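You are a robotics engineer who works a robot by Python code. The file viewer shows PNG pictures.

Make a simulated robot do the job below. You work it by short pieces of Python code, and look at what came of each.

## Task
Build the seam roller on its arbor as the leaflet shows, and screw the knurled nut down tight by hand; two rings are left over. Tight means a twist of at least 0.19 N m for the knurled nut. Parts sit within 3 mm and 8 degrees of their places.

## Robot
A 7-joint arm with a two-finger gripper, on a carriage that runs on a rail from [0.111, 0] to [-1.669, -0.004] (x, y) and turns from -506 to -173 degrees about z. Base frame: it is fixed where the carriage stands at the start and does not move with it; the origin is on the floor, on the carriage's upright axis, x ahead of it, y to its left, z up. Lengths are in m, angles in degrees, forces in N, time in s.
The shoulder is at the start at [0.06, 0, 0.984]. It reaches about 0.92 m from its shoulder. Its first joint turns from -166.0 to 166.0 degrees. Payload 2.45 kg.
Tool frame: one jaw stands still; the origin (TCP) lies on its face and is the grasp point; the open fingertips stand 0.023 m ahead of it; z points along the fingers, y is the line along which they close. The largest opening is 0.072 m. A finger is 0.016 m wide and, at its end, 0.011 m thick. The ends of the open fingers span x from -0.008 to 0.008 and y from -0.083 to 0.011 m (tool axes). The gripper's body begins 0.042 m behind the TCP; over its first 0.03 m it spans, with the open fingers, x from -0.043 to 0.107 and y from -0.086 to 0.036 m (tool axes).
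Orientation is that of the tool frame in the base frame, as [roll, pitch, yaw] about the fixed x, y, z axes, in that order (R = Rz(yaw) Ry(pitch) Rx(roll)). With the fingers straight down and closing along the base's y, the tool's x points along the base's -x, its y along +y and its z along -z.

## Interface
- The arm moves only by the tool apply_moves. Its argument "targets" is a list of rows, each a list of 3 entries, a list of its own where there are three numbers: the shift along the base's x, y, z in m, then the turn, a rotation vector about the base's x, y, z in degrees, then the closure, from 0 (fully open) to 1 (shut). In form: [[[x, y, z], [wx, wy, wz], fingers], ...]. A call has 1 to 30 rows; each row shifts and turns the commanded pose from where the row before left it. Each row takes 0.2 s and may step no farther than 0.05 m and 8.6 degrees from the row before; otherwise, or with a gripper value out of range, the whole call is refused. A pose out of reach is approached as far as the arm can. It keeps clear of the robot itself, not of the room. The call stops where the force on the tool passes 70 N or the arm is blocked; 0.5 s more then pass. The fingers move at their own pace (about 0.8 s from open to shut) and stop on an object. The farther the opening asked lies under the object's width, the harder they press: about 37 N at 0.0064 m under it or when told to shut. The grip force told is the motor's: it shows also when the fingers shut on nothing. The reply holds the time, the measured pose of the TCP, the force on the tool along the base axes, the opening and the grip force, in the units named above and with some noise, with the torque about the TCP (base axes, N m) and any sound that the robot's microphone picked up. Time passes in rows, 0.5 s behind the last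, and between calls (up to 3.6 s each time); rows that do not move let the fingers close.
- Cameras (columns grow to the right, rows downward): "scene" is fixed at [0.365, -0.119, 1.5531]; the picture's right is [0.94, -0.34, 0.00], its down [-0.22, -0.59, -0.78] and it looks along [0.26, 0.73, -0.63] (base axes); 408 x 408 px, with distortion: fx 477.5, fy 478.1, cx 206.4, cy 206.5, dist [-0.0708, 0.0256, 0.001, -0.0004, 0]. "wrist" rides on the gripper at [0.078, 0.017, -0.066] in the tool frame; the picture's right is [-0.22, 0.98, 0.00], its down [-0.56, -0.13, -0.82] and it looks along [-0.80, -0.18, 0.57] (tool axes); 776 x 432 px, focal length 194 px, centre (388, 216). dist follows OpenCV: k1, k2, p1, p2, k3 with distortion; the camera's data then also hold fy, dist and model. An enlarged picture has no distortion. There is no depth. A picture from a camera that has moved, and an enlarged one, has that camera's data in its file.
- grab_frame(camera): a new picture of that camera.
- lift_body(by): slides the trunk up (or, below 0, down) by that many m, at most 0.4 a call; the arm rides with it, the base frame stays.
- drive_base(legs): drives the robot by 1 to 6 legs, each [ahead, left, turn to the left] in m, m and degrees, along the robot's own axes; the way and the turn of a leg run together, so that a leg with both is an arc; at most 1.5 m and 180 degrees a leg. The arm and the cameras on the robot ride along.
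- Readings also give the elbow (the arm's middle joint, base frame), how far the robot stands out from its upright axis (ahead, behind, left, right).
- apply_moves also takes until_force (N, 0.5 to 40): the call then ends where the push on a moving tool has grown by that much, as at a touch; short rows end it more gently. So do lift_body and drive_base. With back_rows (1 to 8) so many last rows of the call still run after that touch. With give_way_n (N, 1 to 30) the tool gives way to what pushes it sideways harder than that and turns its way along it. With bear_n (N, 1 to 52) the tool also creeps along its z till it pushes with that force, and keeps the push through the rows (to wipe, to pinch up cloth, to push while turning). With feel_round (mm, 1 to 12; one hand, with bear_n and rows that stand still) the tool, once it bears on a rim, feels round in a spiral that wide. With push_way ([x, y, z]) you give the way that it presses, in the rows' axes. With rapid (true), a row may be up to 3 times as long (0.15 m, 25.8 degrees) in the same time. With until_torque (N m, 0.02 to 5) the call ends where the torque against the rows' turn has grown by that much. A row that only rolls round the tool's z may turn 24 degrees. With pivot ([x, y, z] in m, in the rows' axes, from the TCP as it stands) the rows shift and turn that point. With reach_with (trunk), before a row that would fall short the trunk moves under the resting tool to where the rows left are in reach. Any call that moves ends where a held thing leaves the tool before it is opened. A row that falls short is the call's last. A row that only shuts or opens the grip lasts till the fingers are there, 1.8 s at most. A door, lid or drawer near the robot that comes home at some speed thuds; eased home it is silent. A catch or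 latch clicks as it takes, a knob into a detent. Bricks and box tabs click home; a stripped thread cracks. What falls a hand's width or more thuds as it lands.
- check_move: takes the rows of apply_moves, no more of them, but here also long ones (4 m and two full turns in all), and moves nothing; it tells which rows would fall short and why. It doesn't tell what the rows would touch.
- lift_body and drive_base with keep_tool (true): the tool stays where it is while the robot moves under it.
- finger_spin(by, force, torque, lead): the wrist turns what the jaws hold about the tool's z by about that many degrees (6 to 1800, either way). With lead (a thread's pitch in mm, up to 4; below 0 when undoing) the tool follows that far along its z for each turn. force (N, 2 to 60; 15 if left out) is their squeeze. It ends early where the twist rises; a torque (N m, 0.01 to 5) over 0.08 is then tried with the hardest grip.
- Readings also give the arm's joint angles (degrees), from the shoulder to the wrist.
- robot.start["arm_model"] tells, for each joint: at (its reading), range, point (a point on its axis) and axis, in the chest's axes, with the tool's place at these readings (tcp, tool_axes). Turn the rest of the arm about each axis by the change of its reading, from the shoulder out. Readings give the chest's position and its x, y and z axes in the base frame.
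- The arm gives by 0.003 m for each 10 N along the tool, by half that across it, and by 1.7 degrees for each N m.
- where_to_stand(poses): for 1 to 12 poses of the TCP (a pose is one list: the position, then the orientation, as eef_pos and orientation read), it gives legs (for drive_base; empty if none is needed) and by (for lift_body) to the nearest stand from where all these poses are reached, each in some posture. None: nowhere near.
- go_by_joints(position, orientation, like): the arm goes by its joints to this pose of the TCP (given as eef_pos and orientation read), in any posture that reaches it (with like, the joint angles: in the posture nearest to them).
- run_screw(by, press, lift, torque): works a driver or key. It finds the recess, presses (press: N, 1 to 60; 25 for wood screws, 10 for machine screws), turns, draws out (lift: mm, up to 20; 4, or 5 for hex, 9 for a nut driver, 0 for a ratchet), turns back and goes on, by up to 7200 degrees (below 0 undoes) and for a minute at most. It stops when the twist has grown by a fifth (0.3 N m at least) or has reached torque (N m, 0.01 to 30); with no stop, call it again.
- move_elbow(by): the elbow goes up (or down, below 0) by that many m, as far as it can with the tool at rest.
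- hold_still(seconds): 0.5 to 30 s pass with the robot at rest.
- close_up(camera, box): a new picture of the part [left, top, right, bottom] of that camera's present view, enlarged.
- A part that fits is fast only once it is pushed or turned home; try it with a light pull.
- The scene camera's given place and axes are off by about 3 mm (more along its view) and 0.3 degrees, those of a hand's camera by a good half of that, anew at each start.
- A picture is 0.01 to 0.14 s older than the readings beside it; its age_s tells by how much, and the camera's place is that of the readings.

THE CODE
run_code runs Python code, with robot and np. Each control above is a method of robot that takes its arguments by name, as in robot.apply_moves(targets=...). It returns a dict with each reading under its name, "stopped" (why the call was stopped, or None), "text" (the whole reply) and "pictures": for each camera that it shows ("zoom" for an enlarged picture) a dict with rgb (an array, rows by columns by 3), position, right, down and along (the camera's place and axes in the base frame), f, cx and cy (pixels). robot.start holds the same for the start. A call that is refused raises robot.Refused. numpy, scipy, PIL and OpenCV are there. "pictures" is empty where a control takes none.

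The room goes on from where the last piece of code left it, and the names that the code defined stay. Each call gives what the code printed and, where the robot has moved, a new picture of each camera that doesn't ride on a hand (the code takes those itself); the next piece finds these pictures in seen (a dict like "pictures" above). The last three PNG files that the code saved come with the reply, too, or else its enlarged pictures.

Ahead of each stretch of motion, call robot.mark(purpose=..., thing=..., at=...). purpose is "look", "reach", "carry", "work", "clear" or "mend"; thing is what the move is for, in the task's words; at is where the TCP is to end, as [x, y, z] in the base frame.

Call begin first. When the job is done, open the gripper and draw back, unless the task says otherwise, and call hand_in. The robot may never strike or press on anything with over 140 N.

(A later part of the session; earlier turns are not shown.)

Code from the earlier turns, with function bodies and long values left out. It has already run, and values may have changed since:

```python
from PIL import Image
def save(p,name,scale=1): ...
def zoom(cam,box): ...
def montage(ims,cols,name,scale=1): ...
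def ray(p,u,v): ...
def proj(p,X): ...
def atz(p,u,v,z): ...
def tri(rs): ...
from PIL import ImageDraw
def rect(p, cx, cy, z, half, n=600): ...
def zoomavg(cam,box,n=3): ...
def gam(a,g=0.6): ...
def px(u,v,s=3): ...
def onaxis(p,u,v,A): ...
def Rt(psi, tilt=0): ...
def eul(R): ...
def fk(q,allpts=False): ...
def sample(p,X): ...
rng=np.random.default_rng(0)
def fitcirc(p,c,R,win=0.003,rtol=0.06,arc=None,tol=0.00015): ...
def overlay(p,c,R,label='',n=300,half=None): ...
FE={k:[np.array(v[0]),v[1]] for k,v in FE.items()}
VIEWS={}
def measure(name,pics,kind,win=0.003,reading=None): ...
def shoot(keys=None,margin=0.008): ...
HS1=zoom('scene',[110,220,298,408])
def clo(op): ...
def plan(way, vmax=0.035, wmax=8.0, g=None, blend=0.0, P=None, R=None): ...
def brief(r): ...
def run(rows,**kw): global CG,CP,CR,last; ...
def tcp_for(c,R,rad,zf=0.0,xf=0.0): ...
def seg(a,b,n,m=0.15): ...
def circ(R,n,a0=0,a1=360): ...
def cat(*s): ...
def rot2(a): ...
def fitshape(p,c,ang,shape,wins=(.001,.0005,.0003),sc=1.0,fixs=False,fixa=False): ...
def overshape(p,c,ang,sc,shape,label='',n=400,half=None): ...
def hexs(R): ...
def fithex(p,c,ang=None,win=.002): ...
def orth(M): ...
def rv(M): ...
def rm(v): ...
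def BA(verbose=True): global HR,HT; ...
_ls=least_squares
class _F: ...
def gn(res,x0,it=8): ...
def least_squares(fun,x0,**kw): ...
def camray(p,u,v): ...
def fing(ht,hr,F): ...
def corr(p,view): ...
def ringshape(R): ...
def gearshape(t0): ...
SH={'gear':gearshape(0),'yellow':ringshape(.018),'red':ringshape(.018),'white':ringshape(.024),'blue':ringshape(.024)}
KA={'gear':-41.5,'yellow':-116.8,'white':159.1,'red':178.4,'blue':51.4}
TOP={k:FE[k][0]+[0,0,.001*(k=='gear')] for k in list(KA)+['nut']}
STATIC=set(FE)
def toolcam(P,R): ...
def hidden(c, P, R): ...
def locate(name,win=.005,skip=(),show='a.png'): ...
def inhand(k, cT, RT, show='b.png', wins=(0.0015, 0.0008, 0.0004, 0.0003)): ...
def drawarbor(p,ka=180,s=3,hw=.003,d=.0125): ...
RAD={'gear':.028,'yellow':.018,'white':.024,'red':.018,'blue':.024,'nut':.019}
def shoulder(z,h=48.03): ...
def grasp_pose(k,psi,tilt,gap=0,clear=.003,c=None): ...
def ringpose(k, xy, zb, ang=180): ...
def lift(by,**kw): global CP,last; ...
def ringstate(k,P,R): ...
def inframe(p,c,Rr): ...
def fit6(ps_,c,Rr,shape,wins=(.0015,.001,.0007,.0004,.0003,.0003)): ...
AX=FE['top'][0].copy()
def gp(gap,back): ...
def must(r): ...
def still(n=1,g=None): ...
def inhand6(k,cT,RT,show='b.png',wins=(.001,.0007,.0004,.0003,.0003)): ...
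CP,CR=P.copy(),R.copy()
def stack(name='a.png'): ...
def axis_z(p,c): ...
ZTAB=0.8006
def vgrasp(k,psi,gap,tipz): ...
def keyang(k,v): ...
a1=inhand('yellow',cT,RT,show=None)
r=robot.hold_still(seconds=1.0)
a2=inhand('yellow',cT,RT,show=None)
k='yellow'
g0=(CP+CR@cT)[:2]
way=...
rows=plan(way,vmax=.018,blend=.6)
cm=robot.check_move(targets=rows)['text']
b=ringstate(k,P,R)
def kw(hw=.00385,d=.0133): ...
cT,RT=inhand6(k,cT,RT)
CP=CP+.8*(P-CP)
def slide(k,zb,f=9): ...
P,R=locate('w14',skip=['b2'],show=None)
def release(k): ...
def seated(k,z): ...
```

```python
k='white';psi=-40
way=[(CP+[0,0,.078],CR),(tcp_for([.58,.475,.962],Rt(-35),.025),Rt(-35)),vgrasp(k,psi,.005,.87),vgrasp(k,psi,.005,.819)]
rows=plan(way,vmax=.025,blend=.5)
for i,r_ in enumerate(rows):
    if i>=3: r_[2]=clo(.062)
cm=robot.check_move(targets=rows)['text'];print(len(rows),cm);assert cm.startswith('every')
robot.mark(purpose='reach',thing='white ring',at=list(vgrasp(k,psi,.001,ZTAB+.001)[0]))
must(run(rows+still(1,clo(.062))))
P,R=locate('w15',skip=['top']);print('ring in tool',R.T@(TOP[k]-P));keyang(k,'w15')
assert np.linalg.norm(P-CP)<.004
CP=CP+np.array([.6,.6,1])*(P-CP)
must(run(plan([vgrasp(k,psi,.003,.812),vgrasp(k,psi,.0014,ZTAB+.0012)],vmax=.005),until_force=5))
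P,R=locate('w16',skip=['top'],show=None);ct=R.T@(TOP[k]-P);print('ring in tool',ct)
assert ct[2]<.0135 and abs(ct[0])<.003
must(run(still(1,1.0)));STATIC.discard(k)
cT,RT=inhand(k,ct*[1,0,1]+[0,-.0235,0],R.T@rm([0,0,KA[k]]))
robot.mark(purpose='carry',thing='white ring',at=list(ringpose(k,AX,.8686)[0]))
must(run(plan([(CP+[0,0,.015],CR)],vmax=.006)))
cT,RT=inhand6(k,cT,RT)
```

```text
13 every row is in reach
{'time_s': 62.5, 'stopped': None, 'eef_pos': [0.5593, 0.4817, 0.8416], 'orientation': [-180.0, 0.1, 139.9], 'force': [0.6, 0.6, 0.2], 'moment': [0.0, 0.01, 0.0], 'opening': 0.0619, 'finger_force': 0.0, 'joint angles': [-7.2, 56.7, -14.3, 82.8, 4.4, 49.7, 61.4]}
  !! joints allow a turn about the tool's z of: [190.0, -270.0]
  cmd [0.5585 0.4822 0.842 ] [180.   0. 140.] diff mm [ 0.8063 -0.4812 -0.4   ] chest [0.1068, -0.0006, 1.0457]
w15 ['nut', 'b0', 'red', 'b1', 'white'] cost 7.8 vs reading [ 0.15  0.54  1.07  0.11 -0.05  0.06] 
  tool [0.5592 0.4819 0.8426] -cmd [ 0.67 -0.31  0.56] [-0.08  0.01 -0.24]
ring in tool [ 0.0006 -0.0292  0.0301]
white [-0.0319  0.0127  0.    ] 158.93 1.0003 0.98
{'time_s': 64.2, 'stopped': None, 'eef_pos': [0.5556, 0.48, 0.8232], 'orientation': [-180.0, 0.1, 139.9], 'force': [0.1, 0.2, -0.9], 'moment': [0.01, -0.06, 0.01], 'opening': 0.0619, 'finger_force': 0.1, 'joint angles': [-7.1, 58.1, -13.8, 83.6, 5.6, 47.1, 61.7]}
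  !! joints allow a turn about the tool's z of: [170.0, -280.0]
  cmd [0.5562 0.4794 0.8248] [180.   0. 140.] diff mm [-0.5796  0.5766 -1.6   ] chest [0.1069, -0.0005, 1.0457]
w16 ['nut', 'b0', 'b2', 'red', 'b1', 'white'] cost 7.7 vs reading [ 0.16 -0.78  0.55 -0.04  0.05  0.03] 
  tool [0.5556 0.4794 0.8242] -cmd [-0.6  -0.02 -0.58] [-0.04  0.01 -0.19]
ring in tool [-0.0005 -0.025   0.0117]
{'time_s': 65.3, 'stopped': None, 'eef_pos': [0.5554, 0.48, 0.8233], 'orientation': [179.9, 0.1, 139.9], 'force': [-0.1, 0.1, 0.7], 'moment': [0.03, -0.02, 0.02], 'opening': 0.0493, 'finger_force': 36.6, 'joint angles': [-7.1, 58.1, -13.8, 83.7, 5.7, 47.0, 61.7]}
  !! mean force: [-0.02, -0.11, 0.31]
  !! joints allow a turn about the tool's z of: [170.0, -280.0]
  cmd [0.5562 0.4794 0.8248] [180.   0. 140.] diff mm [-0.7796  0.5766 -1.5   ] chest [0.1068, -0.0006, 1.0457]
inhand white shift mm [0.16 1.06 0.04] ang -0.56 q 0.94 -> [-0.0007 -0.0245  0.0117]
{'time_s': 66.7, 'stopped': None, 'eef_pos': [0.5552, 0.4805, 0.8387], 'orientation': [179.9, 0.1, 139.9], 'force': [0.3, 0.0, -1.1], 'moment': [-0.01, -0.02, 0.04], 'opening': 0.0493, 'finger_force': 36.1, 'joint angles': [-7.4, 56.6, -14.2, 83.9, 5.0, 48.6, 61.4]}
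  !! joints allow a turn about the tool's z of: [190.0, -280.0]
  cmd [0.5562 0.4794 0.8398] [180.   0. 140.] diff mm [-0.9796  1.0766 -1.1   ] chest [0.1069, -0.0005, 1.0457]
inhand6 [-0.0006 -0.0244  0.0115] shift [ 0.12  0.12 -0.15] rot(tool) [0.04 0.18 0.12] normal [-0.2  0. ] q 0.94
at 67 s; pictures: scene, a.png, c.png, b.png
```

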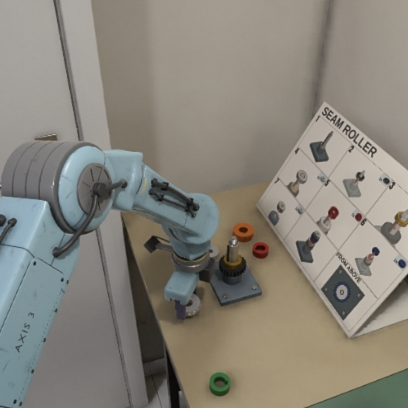

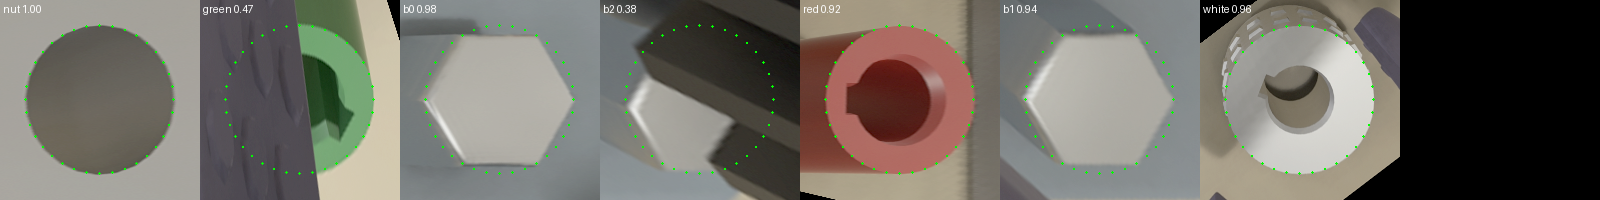

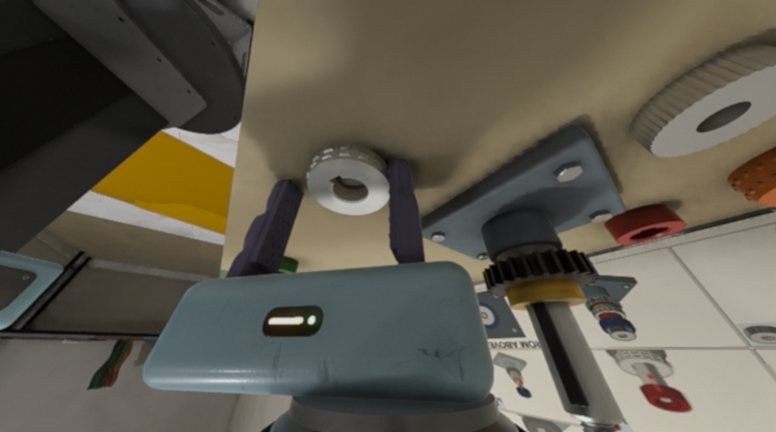

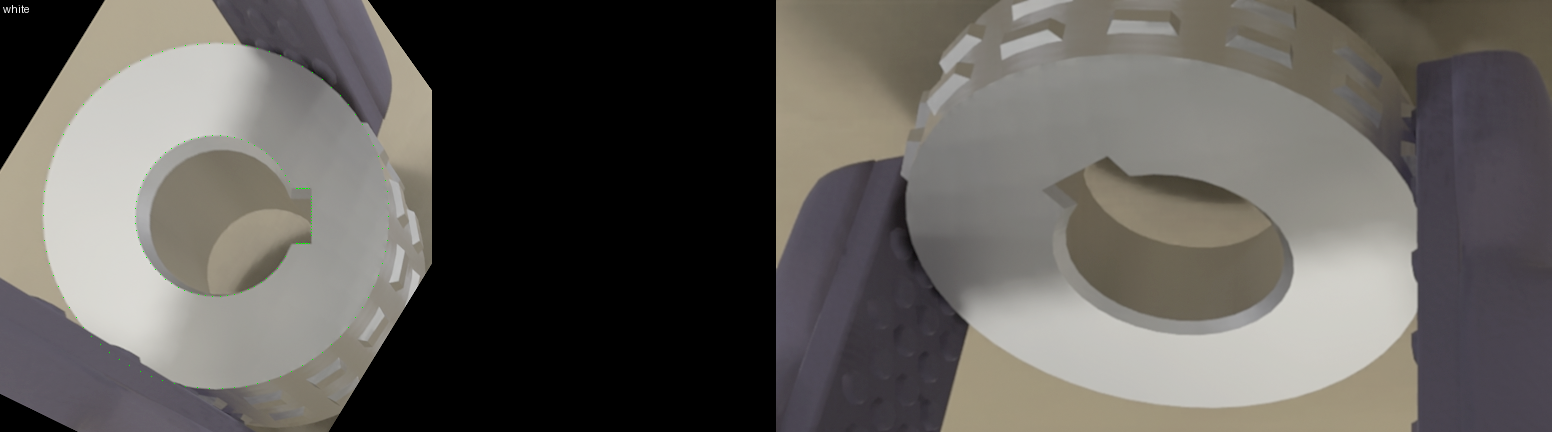

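```python
g0=(CP+CR@cT)[:2]
way=[ringpose(k,g0,.90,166),ringpose(k,g0+.4*(AX[:2]-g0),.944,173),ringpose(k,AX,.944,179),ringpose(k,AX,.932)]
rows=plan(way,vmax=.018,blend=.6);cm=robot.check_move(targets=rows)['text'];print(len(rows),cm);assert cm.startswith('every')
must(run(rows+still(1)))
cT,RT=inhand6(k,cT,RT)
P,R=locate('w17',skip=['top','b2']);b=ringstate(k,P,R)
assert np.linalg.norm((b-AX)[:2])<.005
CP=CP+.6*(P-CP)
must(run(plan([ringpose(k,AX,.928),ringpose(k,AX,.916)],vmax=.006),until_force=5))
P,R=locate('w18',skip=['b2']);cT,RT=inhand6(k,cT,RT);b=ringstate(k,P,R)
assert np.linalg.norm((b-AX)[:2])<.0025
CP=CP+.8*(P-CP)
r=slide(k,.8688)
P,R=locate('w19',skip=['b2'],show=None);inhand6(k,cT,RT);b=ringstate(k,P,R)
if b[2]<.871: release(k);seated(k,.8806)
```

```text
15 every row is in reach
{'time_s': 70.1, 'stopped': None, 'eef_pos': [0.6557, 0.5253, 0.9539], 'orientation': [-179.9, 0.0, 160.4], 'force': [-0.2, 1.3, -1.3], 'moment': [0.01, -0.01, 0.01], 'opening': 0.0493, 'finger_force': 36.7, 'joint angles': [0.4, 63.3, -12.2, 44.3, -14.1, 87.0, 32.8]}
  !! joints allow a turn about the tool's z of: [170.0, -220.0]
  cmd [0.6571 0.5249 0.9555] [179.9987   0.195  160.9971] diff mm [-1.3626  0.4236 -1.6418] chest [0.1068, -0.0005, 1.0457]
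inhand6 [-0.0006 -0.0245  0.0116] shift [-0.04 -0.03  0.04] rot(tool) [ 0.03 -0.09  0.07] normal [-0.1   0.03] q 0.92
w17 ['nut', 'orange', 'green', 'b0', 'red', 'b1'] cost 20.6 vs reading [ 0.6  -0.27  0.4   0.04 -0.05  0.07] 
  tool [0.6567 0.5255 0.9549] -cmd [-0.37  0.58 -0.63] [ 0.1   0.28 -0.58]
ring bottom off axis mm [-0.68  0.65] z 0.9313 keyway 179.36 tilt [ 0.2  -0.04]
{'time_s': 71.6, 'stopped': None, 'eef_pos': [0.6579, 0.5253, 0.9389], 'orientation': [-179.9, 0.0, 160.4], 'force': [-1.0, 0.2, -1.3], 'moment': [0.07, 0.02, -0.01], 'opening': 0.0486, 'finger_force': 36.2, 'joint angles': [0.6, 64.3, -12.0, 45.2, -13.2, 84.7, 33.5]}
  !! joints allow a turn about the tool's z of: [170.0, -220.0]
  cmd [0.657  0.5249 0.9396] [179.9677   0.101  161.064 ] diff mm [ 0.8775  0.3863 -0.6959] chest [0.107, -0.0004, 1.0457]
w18 ['nut', 'orange', 'green', 'top', 'b0', 'red', 'b1'] cost 20.1 vs reading [ 0.14  0.19  0.04  0.02 -0.04  0.1 ] 
  tool [0.6576 0.5249 0.9386] -cmd [ 0.53 -0.04 -1.02] [ 0.02  0.17 -0.61]
inhand6 [-0.0006 -0.0244  0.0116] shift [ 0.03  0.03 -0.01] rot(tool) [-0.01  0.08 -0.13] normal [-0.18  0.02] q 0.93
ring bottom off axis mm [0.18 0.09] z 0.9150 keyway 179.52 tilt [ 0.24 -0.06]
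{'time_s': 75.1, 'stopped': None, 'eef_pos': [0.6567, 0.5249, 0.8932], 'orientation': [-180.0, 0.1, 160.6], 'force': [0.5, -1.4, 0.0], 'moment': [-0.03, 0.02, 0.05], 'opening': 0.0494, 'finger_force': 36.3, 'joint angles': [0.5, 67.0, -11.4, 47.3, -11.0, 78.6, 35.6]}
  !! joints allow a turn about the tool's z of: [160.0, -220.0]
  cmd [0.6571 0.5249 0.8924] [179.9815   0.1799 160.9326] diff mm [-0.3825  0.0297  0.824 ] chest [0.107, -0.0006, 1.0457]
w19 ['nut', 'orange', 'green', 'top', 'b0', 'red', 'b1'] cost 18.3 vs reading [ 0.28  0.35  1.11  0.08 -0.06  0.07] 
  tool [0.657  0.525  0.8937] -cmd [-0.05  0.12  1.33] [ 0.03  0.11 -0.42]
inhand6 [-0.0006 -0.0244  0.0115] shift [-0.02 -0.   -0.03] rot(tool) [ 0.04 -0.06  0.11] normal [-0.12  0.06] q 0.72
ring bottom off axis mm [-0.26  0.18] z 0.8701 keyway 179.58 tilt [ 0.11 -0.03]
{'time_s': 76.2, 'stopped': None, 'eef_pos': [0.6568, 0.5282, 0.8938], 'orientation': [-179.9, 0.1, 160.6], 'force': [0.8, 0.2, -0.1], 'moment': [-0.02, 0.01, 0.0], 'opening': 0.0562, 'finger_force': 0.1, 'joint angles': [0.5, 67.5, -11.5, 46.2, -11.2, 79.3, 35.6]}
  !! joints allow a turn about the tool's z of: [160.0, -220.0]
  cmd [0.6582 0.5282 0.8924] [179.9815   0.1799 160.9326] diff mm [-1.4259  0.0217  1.4228] chest [0.1068, -0.0006, 1.0457]
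white top z (np.float64(0.8804382509511635), np.float64(0.11350766717055404), np.float64(1.0002410935614983)) 0.023998301330367573 0.5166666666666667 want 0.8806
at 76 s; pictures: scene, c.png, b.png, a.png
```

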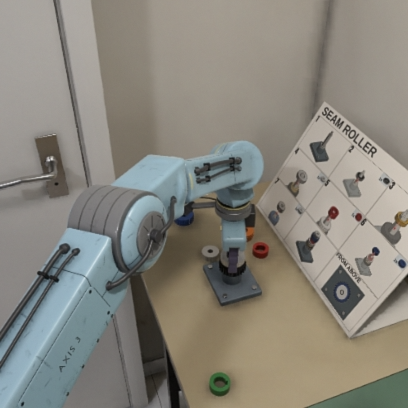

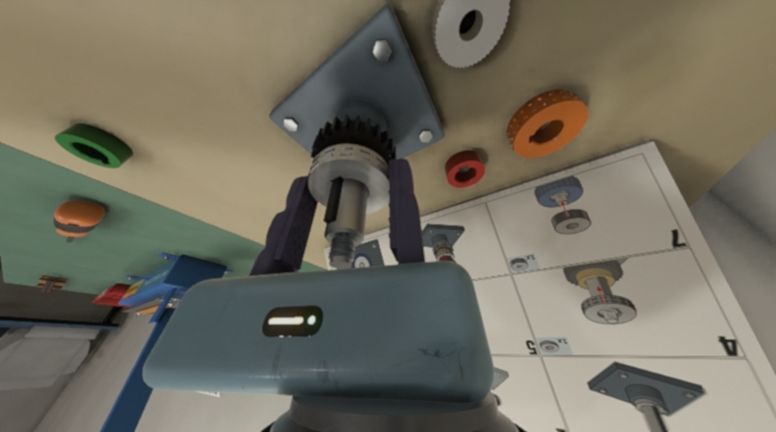

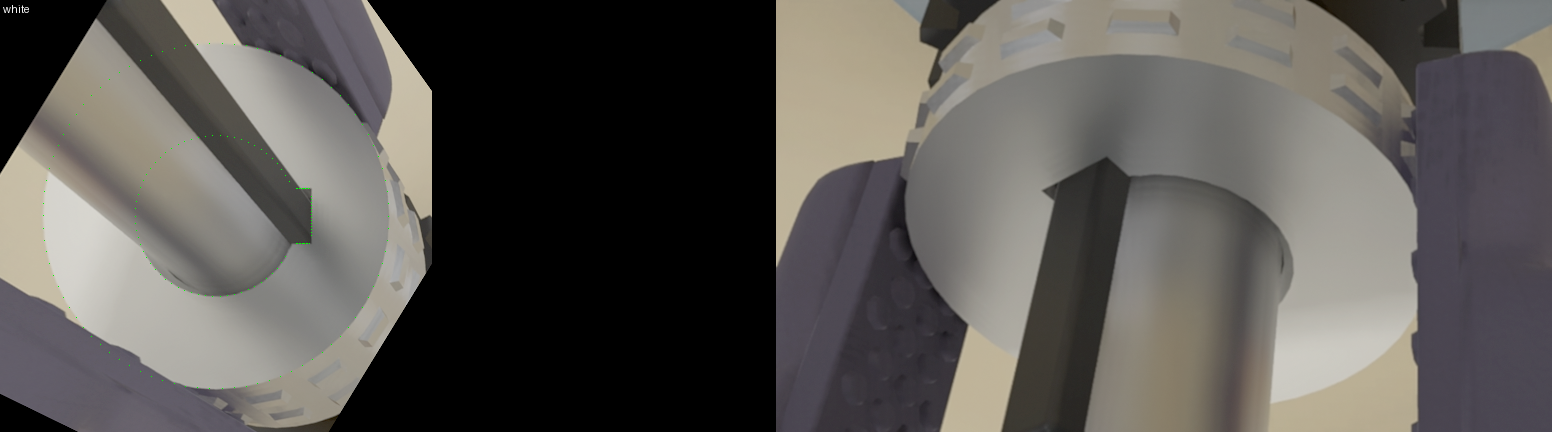

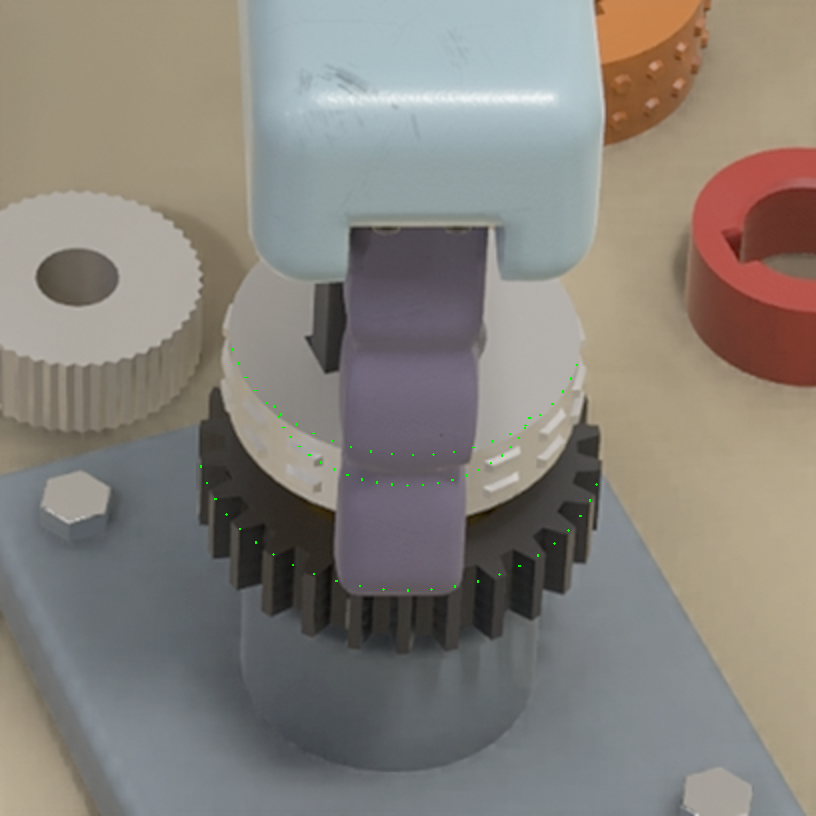

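```python
def box(lo,hi,st=.004):
    g=[np.linspace(a,b,max(2,int((b-a)/st)+1)) for a,b in zip(lo,hi)];X=np.stack(np.meshgrid(*g),-1).reshape(-1,3)
    on=(np.isclose(X,lo)|np.isclose(X,hi)).sum(1);return X,on
def cyl(Rr,z0,z1): return np.vstack([np.c_[circ(Rr,60)[0],np.full(60,z)] for z in np.linspace(z0,z1,max(2,int(abs(z1-z0)/.005)))])
bx=[box([-.018,-.086,-.072],[.018,.036,-.042]),box([-.043,-.018,-.085],[-.018,.018,-.05])]
cb=box([-.015,-.015,-.027],[.015,.015,-.001]);bx.append((HT+cb[0]@HR.T,cb[1]))
edges=np.vstack([X[on>=2] for X,on in bx]+[cyl(.038,-.072,-.082),cyl(.036,-.095,-.096)])
def drawpts(p,X,s=2):
    im=Image.fromarray(p['rgb']);im=im.resize((im.width*s,im.height*s),Image.BICUBIC);d=ImageDraw.Draw(im)
    for u,v in proj(p,X)*s: d.ellipse([u-1.2,v-1.2,u+.4,v+.4],fill=(255,0,0))
    return np.array(im)
P1,R1=VIEWS['w1']['tool'];now=zoom('scene',[180,170,300,290])
montage([drawpts(corr(HS1,'scene'),P1+edges@R1.T),drawpts(corr(now,'scene'),CP+edges@CR.T)],2,'a.png')
w0f=corr(dict(f=193.5,cx=388,cy=216),'w0');sf=corr(dict(f=767.2,cx=66.4,cy=182.0),'scene')
LT=tri([ray(sf,257,12),ray(w0f,641,288)]);LB=atz(sf,147,181,ZTAB+.001);LB2=atz(sf,300,395,ZTAB+.001);print(LT,LB,LB2)
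w10=corr(dict(f=193.5,cx=388,cy=216),'w10');print('table corner',atz(w10,667,155,ZTAB),atz(w10,475,263,ZTAB))
save(zoom('scene',[60,60,260,260]),'b.png',2)
```

```text
(array([0.9501, 0.7102, 1.066 ]), [np.float64(0.0005473390694846949), np.float64(0.0005473390694846221)]) [0.8046 0.7145 0.8016] [0.8068 0.2944 0.8016]
table corner [0.4796 0.798  0.8006] [0.6715 0.8153 0.8006]
at 76 s; pictures: a.png, b.png
```

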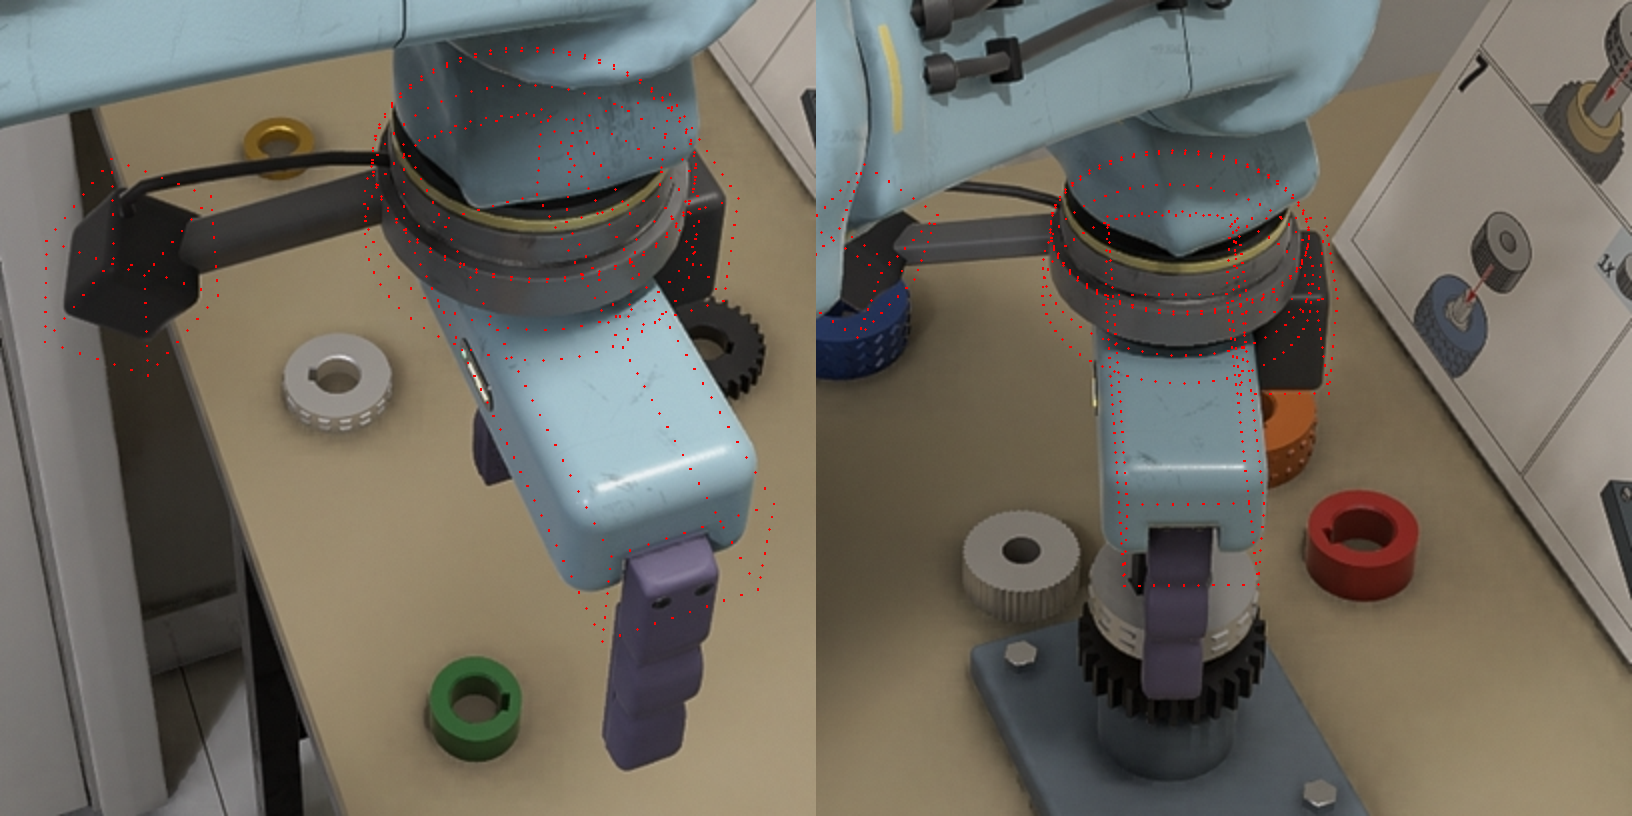

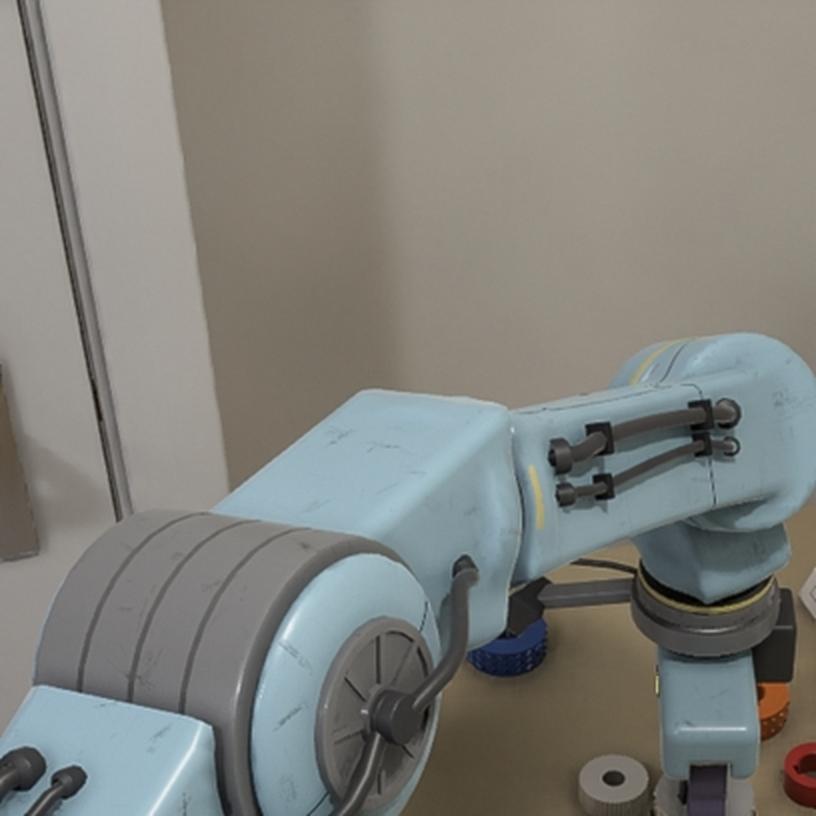

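```python
sph=rng.normal(size=(500,3));sph=sph/np.linalg.norm(sph,axis=1)[:,None]*.062+[0,0,-.1816]
strut=np.vstack([np.linspace([.03,.007,-.08],[.085,.018,-.074],12)+o for o in np.vstack([np.eye(3),-np.eye(3)])*.008])
BODY=np.vstack([box([-.021,-.086,-.072],[.021,.036,-.042],.006)[0],bx[1][0],bx[2][0],cyl(.038,-.070,-.15),sph,strut])
def fingers(op): return np.vstack([box([-.008,0,-.042],[.008,.013,.023])[0],box([-.008,-op-.013,-.042],[.008,-op,.023])[0]])
def dcyl(X,c,Rr,z0,z1):
    a=np.hypot(X[:,0]-c[0],X[:,1]-c[1])-Rr;b=np.maximum(X[:,2]-z1,z0-X[:,2]);return (np.hypot(np.maximum(a,0),np.maximum(b,0))+np.minimum(np.maximum(a,b),0)).min()
nL=np.array([-(1.066-.8016),0,.9501-.8046]);nL/=np.linalg.norm(nL)
def clear(P,R,op=.05,ign=(),full=False,extra=None):
    B=P+BODY@R.T;X=np.vstack([B,P+fingers(op)@R.T]+([P+extra@R.T] if extra is not None else []))
    Y=B if 'stackf' in ign else X
    d={'table':B[:,2].min()-ZTAB,'wall':.80-X[:,1].max(),'leaf':((X-LB)@nL).min(),'arbor':min(dcyl(Y,AX,.0125,.8,.9142),dcyl(Y,AX,.006,.8,.9272),dcyl(Y,AX,.028,.8,.859),dcyl(Y,AX,.025,.8,.915 if full else .881)),
       'plate':np.linalg.norm(np.maximum(abs(X-[AX[0],AX[1],.8])-[.045,.055,.018],0),axis=1).min()}
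    for k in('orange','nut','red','blue'):
        if k in STATIC and k not in ign: d[k]=dcyl(X,FE[k][0],RAD.get(k,.025),.8,FE[k][0][2])
    m=min(d,key=d.get);return d[m],m
def ik(P,R,q0=None,z=1.0457,h=48.03):
    Rb=rm([0,0,h]);Pl=Rb.T@(P-[.107,-.0005,z]);Rl=Rb.T@R
    q0=np.array(q0 if q0 is not None else [0,70,0,40,-15,80,0],float)
    def res(q):
        a,b=fk(q);return np.r_[(a-Pl)*1e3,rv(orth(b@Rl.T))*3,.02*q[2]]
    f=_ls(res,q0,max_nfev=60);return f.x,np.linalg.norm(f.fun[:6])
def wd(P,R,z=1.0457,h=48.03): return np.linalg.norm(P-R[:,2]*.1816-shoulder(z,h)+[.001,0,0])
for tilt in(-35,-30,-25,-22,22,25,28,32):
    out=[]
    for psi in range(-210,150,10):
        P_,R_=grasp_pose('red',psi,tilt,.002,.0015)
        if wd(P_,R_)<.724: c=clear(P_,R_,.046,['red']);out.append('%d:%.0f/%.0f%s'%(psi,wd(P_,R_)*1e3,c[0]*1e3,c[1][0]))
    print(tilt,*out)
out=[]
for psi in range(-180,180,10):
    P_,R_=grasp_pose('nut',psi,0,.002,.0015);c=clear(P_,R_,.048,['nut','red','blue'],True);out.append('%d:%.0f/%.0f%s'%(psi,wd(P_,R_)*1e3,c[0]*1e3,c[1][0]))
print('nut',*out)
```

```text
-35 -200:724/2o -190:708/-3a -180:694/-6a -170:684/-14a -160:677/-11a -150:675/-10a -140:677/-3a -130:682/9a -120:692/3a -110:705/-8a -100:720/-9a
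-30 -190:715/1a -180:704/-3a -170:695/-7a -160:690/-5a -150:689/-3a -140:691/1a -130:696/11o -120:705/9a -110:716/-2a
-25 -190:723/2o -180:714/0a -170:708/-2a -160:704/2a -150:703/3o -140:706/6o -130:711/11o -120:718/13p
-22 -180:721/2a -170:716/2a -160:713/3o -150:713/3o -140:715/6o -130:720/11o
22 30:721/-2a 40:716/-19a 50:713/-24a 60:713/-20a 70:715/-5a 80:720/9a
25 20:720/9o 30:712/-3a 40:706/-20a 50:704/-23a 60:704/-18a 70:707/-3a 80:713/6a 90:722/11a
28 10:723/10o 20:712/9o 30:703/-3a 40:697/-20a 50:695/-22a 60:695/-17a 70:699/-2a 80:706/4a 90:716/10a
32 10:714/8p 20:701/4a 30:692/-4a 40:686/-19a 50:683/-24a 60:684/-15a 70:689/-1a 80:698/2a 90:710/9p 100:724/13l
nut -180:717/0p -170:720/0p -160:723/0p -150:726/0p -140:730/2p -130:734/5p -120:737/6a -110:741/10a -100:744/16a -90:747/20a -80:749/19p -70:751/13p -60:753/6p -50:753/1p -40:754/0p -30:753/0p -20:752/0p -10:751/-4a 0:748/-2a 10:746/-1a 20:743/-2a 30:739/-4a 40:736/0p 50:732/1p 60:729/6p 70:725/12p 80:722/18p 90:719/12a 100:716/-3a 110:714/-18a 120:713/-24a 130:712/-22a 140:712/-16a 150:712/-3a 160:713/0p 170:715/0p
at 76 s; pictures: none, as the robot has not moved
```

```python
for tilt in(-24,-26,-28):
    out=[]
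    for psi in range(-134,-118,2):
        P_,R_=grasp_pose('red',psi,tilt,.002,.0015);c=clear(P_,R_,.046,['red']);c2=clear(P_,R_,.046,['red','orange']);out.append('%d:%.0f/%.0f%s/%.0f%s'%(psi,wd(P_,R_)*1e3,c[0]*1e3,c[1][0],c2[0]*1e3,c2[1][0]))
    print(tilt,*out)
print(ik(*grasp_pose('red',-126,-26),[0,70,0,40,-15,60,140]))
for tilt in(-35,-40,-45,-50):
  for psi in(-176,-172,-168,-164,-160):
    a=grasp_pose('blue',psi,tilt,.002,.0015);b=grasp_pose('blue',psi+127.8,tilt,0,.0015,c=[AX[0],AX[1],.931+.018]);b2=(b[0]-[0,0,.0345],b[1])
    qa,ea=ik(*a,[-10,80,0,30,-40,60,150],z=.97);qb,eb=ik(*b,[10,70,0,30,40,110,60],z=1.07)
    print(tilt,psi,'pick %.0f %.0f %.0f'%(wd(*a)*1e3,wd(*a,z=.97)*1e3,wd(*a,z=.97,h=62)*1e3),'place %.0f %.0f %.0f'%(wd(*b)*1e3,wd(*b,z=1.07)*1e3,wd(*b,z=1.07,h=34)*1e3),qa.round(),round(ea,1),qb.round(),round(eb,1),np.round(clear(*a,.06,['blue'])[0],3),clear(*b2,.05,['stackf','red'],True))
```

```text
-24 -134:711/9o/14a -132:713/10o/17a -130:714/11o/19a -128:715/12o/18p -126:716/13o/17p -124:718/15o/16p -122:720/15p/15p -120:721/14p/14p
-26 -134:705/9o/12a -132:706/10o/14a -130:708/11o/17a -128:709/12o/18p -126:711/13o/17p -124:712/15o/15p -122:714/14p/14p -120:716/13p/13p
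-28 -134:699/9o/10a -132:701/10o/13a -130:702/11o/15a -128:703/12o/17p -126:705/14o/16p -124:706/15p/15p -122:708/13a/13a -120:710/11a/11a
(array([ 10.2002,  75.7759,  -0.    ,  42.0733,   0.1802,  43.7209, 144.8704]), np.float64(7.591302608848179e-11))
-35 -176 pick 744 741 740 place 714 713 711 [-13.  84.  -1.  12. -52.  77. 224.] 5.2 [15. 70.  0. 40.  7. 95. 43.] 0.0 0.014 (np.float64(0.03893353776736083), 'arbor')
-35 -172 pick 739 735 734 place 722 720 718 [-13.  84.  -0.  12. -51.  75. 220.] 1.3 [ 15.  72.  -0.  34.   3. 101.  39.] 0.0 0.016 (np.float64(0.038933537767360804), 'arbor')
-35 -168 pick 734 730 729 place 729 727 726 [-12.  80.   0.  23. -49.  66. 222.] 0.0 [ 14.  89.  -0.  -3. -12. 129.  33.] 0.0 0.018 (np.float64(0.03893353776736083), 'arbor')
-35 -164 pick 730 726 725 place 736 735 733 [-12.  77.  -0.  29. -47.  60. 222.] 0.0 [ 14.  82.  -0.  12.  -8. 121.  30.] 0.5 0.02 (np.float64(0.03893353776736082), 'arbor')
-35 -160 pick 726 722 721 place 743 741 740 [-11.  75.   0.  33. -44.  56. 220.] 0.0 [ 14.  82.  -1.  12.  -9. 122.  26.] 5.3 0.022 (np.float64(0.038933537767360804), 'arbor')
-40 -176 pick 738 733 732 place 716 714 712 [-14.  84.  -0.  15. -58.  74. 229.] 0.0 [16. 71.  0. 39. 10. 97. 40.] 0.0 0.014 (np.float64(0.038065036517607356), 'arbor')
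-40 -172 pick 732 727 726 place 724 723 721 [-14.  78.   0.  28. -57.  64. 234.] 0.0 [ 16.  74.   0.  32.   6. 104.  37.] 0.0 0.016 (np.float64(0.03806503651760735), 'arbor')
-40 -168 pick 726 721 720 place 732 731 729 [-13.  76.  -0.  33. -55.  58. 234.] 0.0 [ 16.  87.   0.   2.  -6. 127.  32.] 0.0 0.019 (np.float64(0.03806503651760736), 'arbor')
-40 -164 pick 721 716 715 place 740 739 737 [-12.  74.   0.  38. -53.  52. 233.] 0.0 [ 15.  83.   0.  12.  -5. 122.  28.] 3.7 0.021 (np.float64(0.038065036517607384), 'arbor')
-40 -160 pick 716 711 710 place 748 747 745 [-12.  72.  -0.  41. -51.  48. 231.] 0.0 [ 15.  83.   1.  12.  -7. 124.  25.] 9.0 0.024 (np.float64(0.03806503651760731), 'arbor')
-45 -176 pick 733 727 725 place 717 717 714 [-15.  79.  -0.  28. -65.  66. 242.] 0.0 [ 17.  72.   0.  37.  13. 101.  37.] 0.0 0.015 (np.float64(0.03739299150062804), 'arbor')
-45 -172 pick 725 720 718 place 727 726 723 [-14.  76.   0.  35. -64.  59. 244.] 0.0 [ 17.  76.   0.  29.   8. 108.  34.] 0.0 0.017 (np.float64(0.037392991500628046), 'arbor')
-45 -168 pick 719 713 711 place 736 735 733 [-14.  74.   0.  40. -63.  53. 245.] 0.0 [ 17.  84.  -0.  12.   1. 122.  31.] 0.7 0.02 (np.float64(0.03739299150062803), 'arbor')
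-45 -164 pick 713 707 705 place 744 744 741 [-13.  72.  -0.  43. -62.  48. 245.] 0.0 [ 16.  84.  -0.  12.  -1. 124.  27.] 6.8 0.023 (np.float64(0.03739299150062807), 'arbor')
-45 -160 pick 707 701 700 place 753 752 750 [-12.  71.  -0.  46. -61.  43. 244.] 0.0 [ 16.  83.   1.  12.  -3. 125.  24.] 12.8 0.026 (np.float64(0.03739299150062808), 'arbor')
-50 -176 pick 728 721 719 place 719 719 716 [-16.  78.   0.  34. -72.  63. 251.] 0.0 [ 18.  74.  -0.  35.  16. 104.  35.] 0.0 0.015 (np.float64(0.03670698471103985), 'arbor')
-50 -172 pick 720 713 711 place 729 729 726 [-15.  75.   0.  40. -72.  56. 254.] 0.0 [ 18.  79.  -0.  26.  11. 113.  32.] 0.0 0.018 (np.float64(0.036706984711039926), 'arbor')
-50 -168 pick 713 706 704 place 739 739 736 [-15.  73.   0.  44. -73.  51. 255.] 0.0 [ 17.  85.   0.  12.   4. 123.  30.] 3.3 0.021 (np.float64(0.03670698471103984), 'arbor')
-50 -164 pick 706 699 697 place 748 748 746 [-14.  71.   0.  48. -73.  45. 257.] 0.0 [ 17.  85.   2.  12.   1. 125.  26.] 10.0 0.022 (np.float64(0.03670698471103983), 'arbor')
-50 -160 pick 700 693 691 place 757 757 755 [-13.  70.  -0.  51. -73.  40. 257.] 0.0 [ 17.  84.   2.  12.  -1. 127.  23.] 16.4 0.022 (np.float64(0.03670698471103985), 'arbor')
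at 76 s; pictures: none, as the robot has not moved
```

```python
def grasp2(k,psi,tilt,gap=0,fwd=.002,clr=.0015,c=None):
    P_,R_=grasp_pose(k,psi,tilt,gap,clr,c);h=R_[:,2]*[1,1,0];return P_+fwd*h/np.linalg.norm(h),R_
for tilt in(26,28,30):
    out=[]
    for psi in range(10,26,2):
        P_,R_=grasp2('red',psi,tilt,.003);c=clear(P_,R_,.046,['red']);c2=clear(P_,R_,.046,['red','orange']);out.append('%d:%.0f/%.0f%s/%.0f%s'%(psi,wd(P_,R_)*1e3,c[0]*1e3,c[1][0],c2[0]*1e3,c2[1][0]))
    print(tilt,*out)
P_,R_=grasp2('red',-125,-26,.003)
for dz in(0,.02,.05,.08,.11,.14): print(dz,clear(P_+[0,0,dz],R_,.046,['red']),wd(P_+[0,0,dz],R_))
VIEWS['w19']['ob'].pop('top',None)
for v in VIEWS.values():
    for kk in list(v['ob']):
        if v['ob'][kk][2]<.75: v['ob'].pop(kk)
import time;t=time.time();BA();print(time.time()-t)
```

```text
26 10:730/9o/19p 12:728/9o/18p 14:726/9o/17p 16:723/9o/17p 18:721/9o/16a 20:719/8o/14a 22:718/8o/12a 24:716/8o/9a
28 10:725/9o/15p 12:723/9o/14p 14:720/9o/13p 16:718/9o/13p 18:716/9o/12a 20:714/8o/10a 22:712/8o/9a 24:710/8a/8a
30 10:721/9o/12p 12:718/9o/10p 14:715/9o/9p 16:713/9o/9p 18:711/8a/8a 20:709/7a/7a 22:707/5a/5a 24:705/4a/4a
0 (np.float64(0.012440320680770375), 'orange') 0.7135364255979483
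0.02 (np.float64(0.016229925375617026), 'orange') 0.7122373152085798
0.05 (np.float64(0.03695016948634259), 'arbor') 0.7113393261701267
0.08 (np.float64(0.04864476406828487), 'arbor') 0.7117058948307329
0.11 (np.float64(0.0624409168957587), 'arbor') 0.7133350717001502
0.14 (np.float64(0.08308210719001531), 'arbor') 0.7162182406907148
  res w2 b1 [-0.0096  0.0393  0.0093] 0.2580115841374778
  res w3 b1 [ 0.0108  0.0077 -0.0047] 0.24094688633717437
  res w4 b1 [ 0.0369  0.0259 -0.0184] 0.2587671452682445
  res w6 b1 [-0.0388 -0.0222  0.0113] 0.31936723171269255
  res w7 b1 [-0.0382  0.0231 -0.0011] -0.12007510995345766
  res w10 b1 [ 0.0343 -0.0052  0.0536] 0.1469725026652935
  res w11 b1 [0.0087 0.0128 0.0163] 0.1756423916030375
  res w12 b1 [-0.0121 -0.0154 -0.014 ] -0.13014480250373492
  res w13 b1 [ 0.0016 -0.021  -0.0117] -0.12131001380784062
  res w16 b1 [ 0.0316 -0.031  -0.0046] 0.1405869184720951
  res w17 b1 [-0.0331  0.0331  0.0079] -0.1237332674454408
  res w18 b1 [-0.0189  0.0062 -0.0043] -0.12449389959583688
cost 144.6301358711368 667 handeye [ 0.4666 -1.2429  0.0805  0.033   0.0649  0.0277] sd [0.2202 0.2389 0.4059 0.0273 0.0343 0.0663]
gear [0.7062 0.4211 0.8111] 10.21 [0.2485 0.2811 0.487 ]
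yellow [0.5588 0.6152 0.8101] 17.99 [0.2764 0.2649 0.444 ]
white [0.5398 0.46   0.8121] 24.03 [0.2226 0.2408 0.4352]
red [0.743  0.5602 0.8161] 17.99 [0.247  0.2451 0.4395]
blue [0.6173 0.7274 0.8181] 23.98 [0.3774 0.3378 0.4705]
nut [0.635  0.5898 0.8142] 6.27 [0.2557 0.2348 0.4418]
orange [0.7294 0.6268 0.8182] 23.98 [0.287  0.2614 0.4466]
green [0.5401 0.2864 0.816 ] 17.97 [0.3013 0.2725 0.4447]
top [0.6497 0.5017 0.9267] 5.0 [0.2163 0.2123 0.4301]
b0 [0.6177 0.5437 0.8179] 5.35 [0.2258 0.2176 0.4329]
b1 [0.6178 0.4595 0.8179] 5.16 [0.209  0.212  0.4316]
b2 [0.6818 0.4596 0.8179] 5.42 [0.2187 0.2282 0.4343]
scene [ 2.63  2.97 -1.4   0.12 -0.24  0.06]
w0 [ 0.68 -1.1  -0.43 -0.08  0.13 -0.11]
w1 [-1.7  -1.81 -0.36 -0.06  0.08 -0.09]
w2 [ 1.44 -1.64 -0.56 -0.07 -0.01 -0.07] [0.6664 0.4155 0.8672] -cmd [-2.87  1.7  -0.82] [0.12 0.05 0.21]
w3 [ 0.63 -0.17 -0.84 -0.02 -0.09 -0.01] [0.6791 0.4154 0.8392] -cmd [ 1.49 -2.58  0.22] [ 0.13  0.02 -0.53]
w4 [ 0.98 -0.76 -0.75 -0.06  0.01 -0.02] [0.6779 0.4179 0.8267] -cmd [ 0.13 -0.11  0.53] [-0.36  0.18 -0.07]
w5 [-0.77  0.46 -1.14  0.02  0.07 -0.13] [0.6692 0.5224 0.9599] -cmd [ 0.67 -0.71  0.99] [ 0.05  0.06 -0.31]
w6 [ 1.2  -1.27 -1.26 -0.04 -0.04 -0.13] [0.6766 0.4098 0.8491] -cmd [0.14 0.68 0.37] [-0.32  0.09 -0.02]
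w7 [-1.61 -1.73  0.15 -0.    0.07  0.21] [0.6609 0.5231 0.9548] -cmd [-0.75 -2.45  0.41] [ 0.3  -0.    0.55]
w8 [-1.81 -2.11  0.46  0.03  0.1  -0.02] [0.6628 0.5269 0.9359] -cmd [ 1.16  1.26 -1.02] [-0.09  0.07 -0.15]
w9 [-1.16 -0.22  0.12 -0.06  0.08 -0.  ] [0.6618 0.5257 0.887 ] -cmd [ 0.26  0.02 -1.52] [-0.1   0.07 -0.62]
w10 [ 0.03 -1.42  0.67 -0.14  0.03 -0.08] [0.5461 0.634  0.8384] -cmd [-0.21  0.85 -1.57] [-0.33  0.03 -0.69]
w11 [-0.17 -2.2  -0.05 -0.06  0.03 -0.07] [0.5485 0.6305 0.8237] -cmd [ 0.33 -0.   -0.89] [-0.39  0.   -0.79]
w12 [-0.91 -1.49 -1.05  0.03  0.04  0.24] [0.6577 0.516  0.9563] -cmd [-0.4  -0.51 -0.34] [-0.26 -0.18 -0.16]
w13 [-0.47 -0.37 -0.22  0.    0.03 -0.06] [0.6579 0.5163 0.9406] -cmd [-0.1  -0.33 -0.05] [-0.31 -0.17 -0.37]
w14 [-1.14 -1.69  0.32  0.06  0.06 -0.05] [0.6583 0.5165 0.8889] -cmd [-0.02  0.08  0.07] [-0.18  0.25 -0.54]
w15 [-0.97  0.24  0.86  0.11  0.03 -0.01] [0.559  0.482  0.8422] -cmd [ 0.49 -0.21  0.24] [-0.1   0.01 -0.29]
w16 [-0.87 -1.38 -0.34 -0.06  0.13 -0.04] [0.5554 0.4795 0.8239] -cmd [-0.74  0.1  -0.89] [-0.08  0.02 -0.23]
w17 [-0.67 -1.57 -0.68 -0.01  0.06 -0.03] [0.6567 0.5256 0.9545] -cmd [-0.39  0.73 -1.01] [ 0.07  0.32 -0.64]
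w18 [-0.36 -0.1  -0.08 -0.03  0.06  0.01] [0.6575 0.525  0.9382] -cmd [ 0.45  0.09 -1.38] [-0.02  0.19 -0.68]
w19 [-0.82 -0.38  1.29  0.05  0.03 -0.02] [0.6569 0.5251 0.8934] -cmd [-0.17  0.21  0.98] [ 0.01  0.12 -0.48]
1.3879542350769043
at 76 s; pictures: none, as the robot has not moved
```

```python
for kk in('red','blue','nut'): TOP[kk]=FE[kk][0].copy()
AX=FE['top'][0].copy();ZTAB=.8001
def audit(rows,op,z=1.0457,h=48.03,**kw):
    P_,R_=CP.copy(),CR.copy();out=[]
    for d,w,g in rows:
        P_=P_+d;R_=rm(w)@R_;c=clear(P_,R_,op,**kw);out.append('%.0f%s/%.0f'%(c[0]*1e3,c[1][0],wd(P_,R_,z,h)*1e3))
    print(len(rows),*out);cm=robot.check_move(targets=rows[:30])['text'];print(cm);return cm.startswith('every')
k='red';Pg,Rg=grasp2(k,-125,-26,.004)
way=[(CP+[0,0,.072],CR),(np.array([.70,.535,.975]),Rt(-65,-10)),(Pg+[0,0,.135],Rt(-105,-24)),(Pg+[0,0,.09],Rg),(Pg+[0,0,.024],Rg)]
rows=plan(way,vmax=.022,wmax=8.3,blend=.5)
for i,r_ in enumerate(rows):
    if i>=8: r_[2]=clo(.046)
assert audit(rows,.046,ign=['red'])
robot.mark(purpose='reach',thing='red ring',at=list(Pg))
must(run(rows+still(1,clo(.046))))
P,R=locate('w20',skip=['top']);print('ring in tool',R.T@(TOP[k]-P));keyang(k,'w20')
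save(zoom('scene',[170,160,300,290]),'b.png',2)
```

```text
22 -5a/704 6a/705 6a/707 13a/710 17a/715 17a/721 18a/726 19a/731 21a/735 23a/738 22a/739 27a/738 37a/737 49a/735 61a/734 62a/728 55a/719 53a/712 45a/712 35a/712 25o/712 19o/712
would fall short: row 10 (row 10: the arm is stretched; short by 0.005 m and 3.0 degrees; another posture of the arm reaches the last pose; with reach_with the robot looks for a place from which the rows are in reach)
Traceback (most recent call last):
  File "code43", line 13, in <module>
    assert audit(rows,.046,ign=['red'])
           ~~~~~^^^^^^^^^^^^^^^^^^^^^^^
AssertionError
at 76 s; pictures: scene
```

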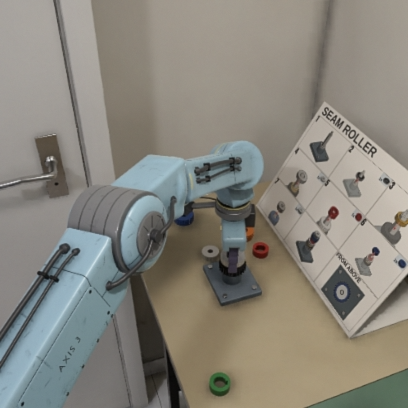

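```python
way=[(CP+[0,0,.072],CR),(np.array([.675,.515,.972]),Rt(-75,-12)),(Pg+[-.025,-.015,.135],Rt(-112,-24)),(Pg+[0,0,.09],Rg),(Pg+[0,0,.024],Rg)]
rows=plan(way,vmax=.022,wmax=8.3,blend=.5)
for i,r_ in enumerate(rows):
    if i>=8: r_[2]=clo(.046)
assert audit(rows,.046,ign=['red'])
robot.mark(purpose='reach',thing='red ring',at=list(Pg))
must(run(rows+still(1,clo(.046))))
P,R=locate('w20',skip=['top']);print('ring in tool',R.T@(TOP[k]-P));keyang(k,'w20')
save(zoom('scene',[170,160,300,290]),'b.png',2)
```

```text
23 -5a/704 6a/705 6a/707 14a/709 19a/711 20a/711 21a/710 21a/708 22a/706 22a/704 23a/701 20a/699 18a/699 22a/699 32a/699 44a/699 54a/702 50a/707 51a/710 45a/712 35a/712 25o/712 19o/712
every row is in reach
{'time_s': 81.3, 'stopped': None, 'eef_pos': [0.7557, 0.541, 0.8496], 'orientation': [-179.4, -25.6, 54.6], 'force': [-0.3, -0.4, -0.2], 'moment': [-0.01, 0.03, 0.0], 'opening': 0.0462, 'finger_force': 0.1, 'joint angles': [2.8, 76.2, -25.9, 40.8, 30.3, 53.1, 128.9]}
  !! joints allow a turn about the tool's z of: [50.0, -330.0]
  cmd [0.7575 0.5425 0.8498] [180. -26.  55.] diff mm [-1.8377 -1.51   -0.1738] chest [0.1068, -0.0006, 1.0457]
w20 ['nut', 'orange', 'blue', 'red'] cost 2.1 vs reading [-0.19 -0.16  0.42  0.06  0.    0.08] 
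  tool [0.7562 0.5414 0.8503] -cmd [-1.39 -1.16  0.53] [ 0.03  0.68 -0.31]
ring in tool [-0.0079 -0.0212  0.0344]
red [-0.0612  0.0087  0.    ] 178.72 0.9978 1.0
at 81 s; pictures: scene, a.png, c.png, b.png
```

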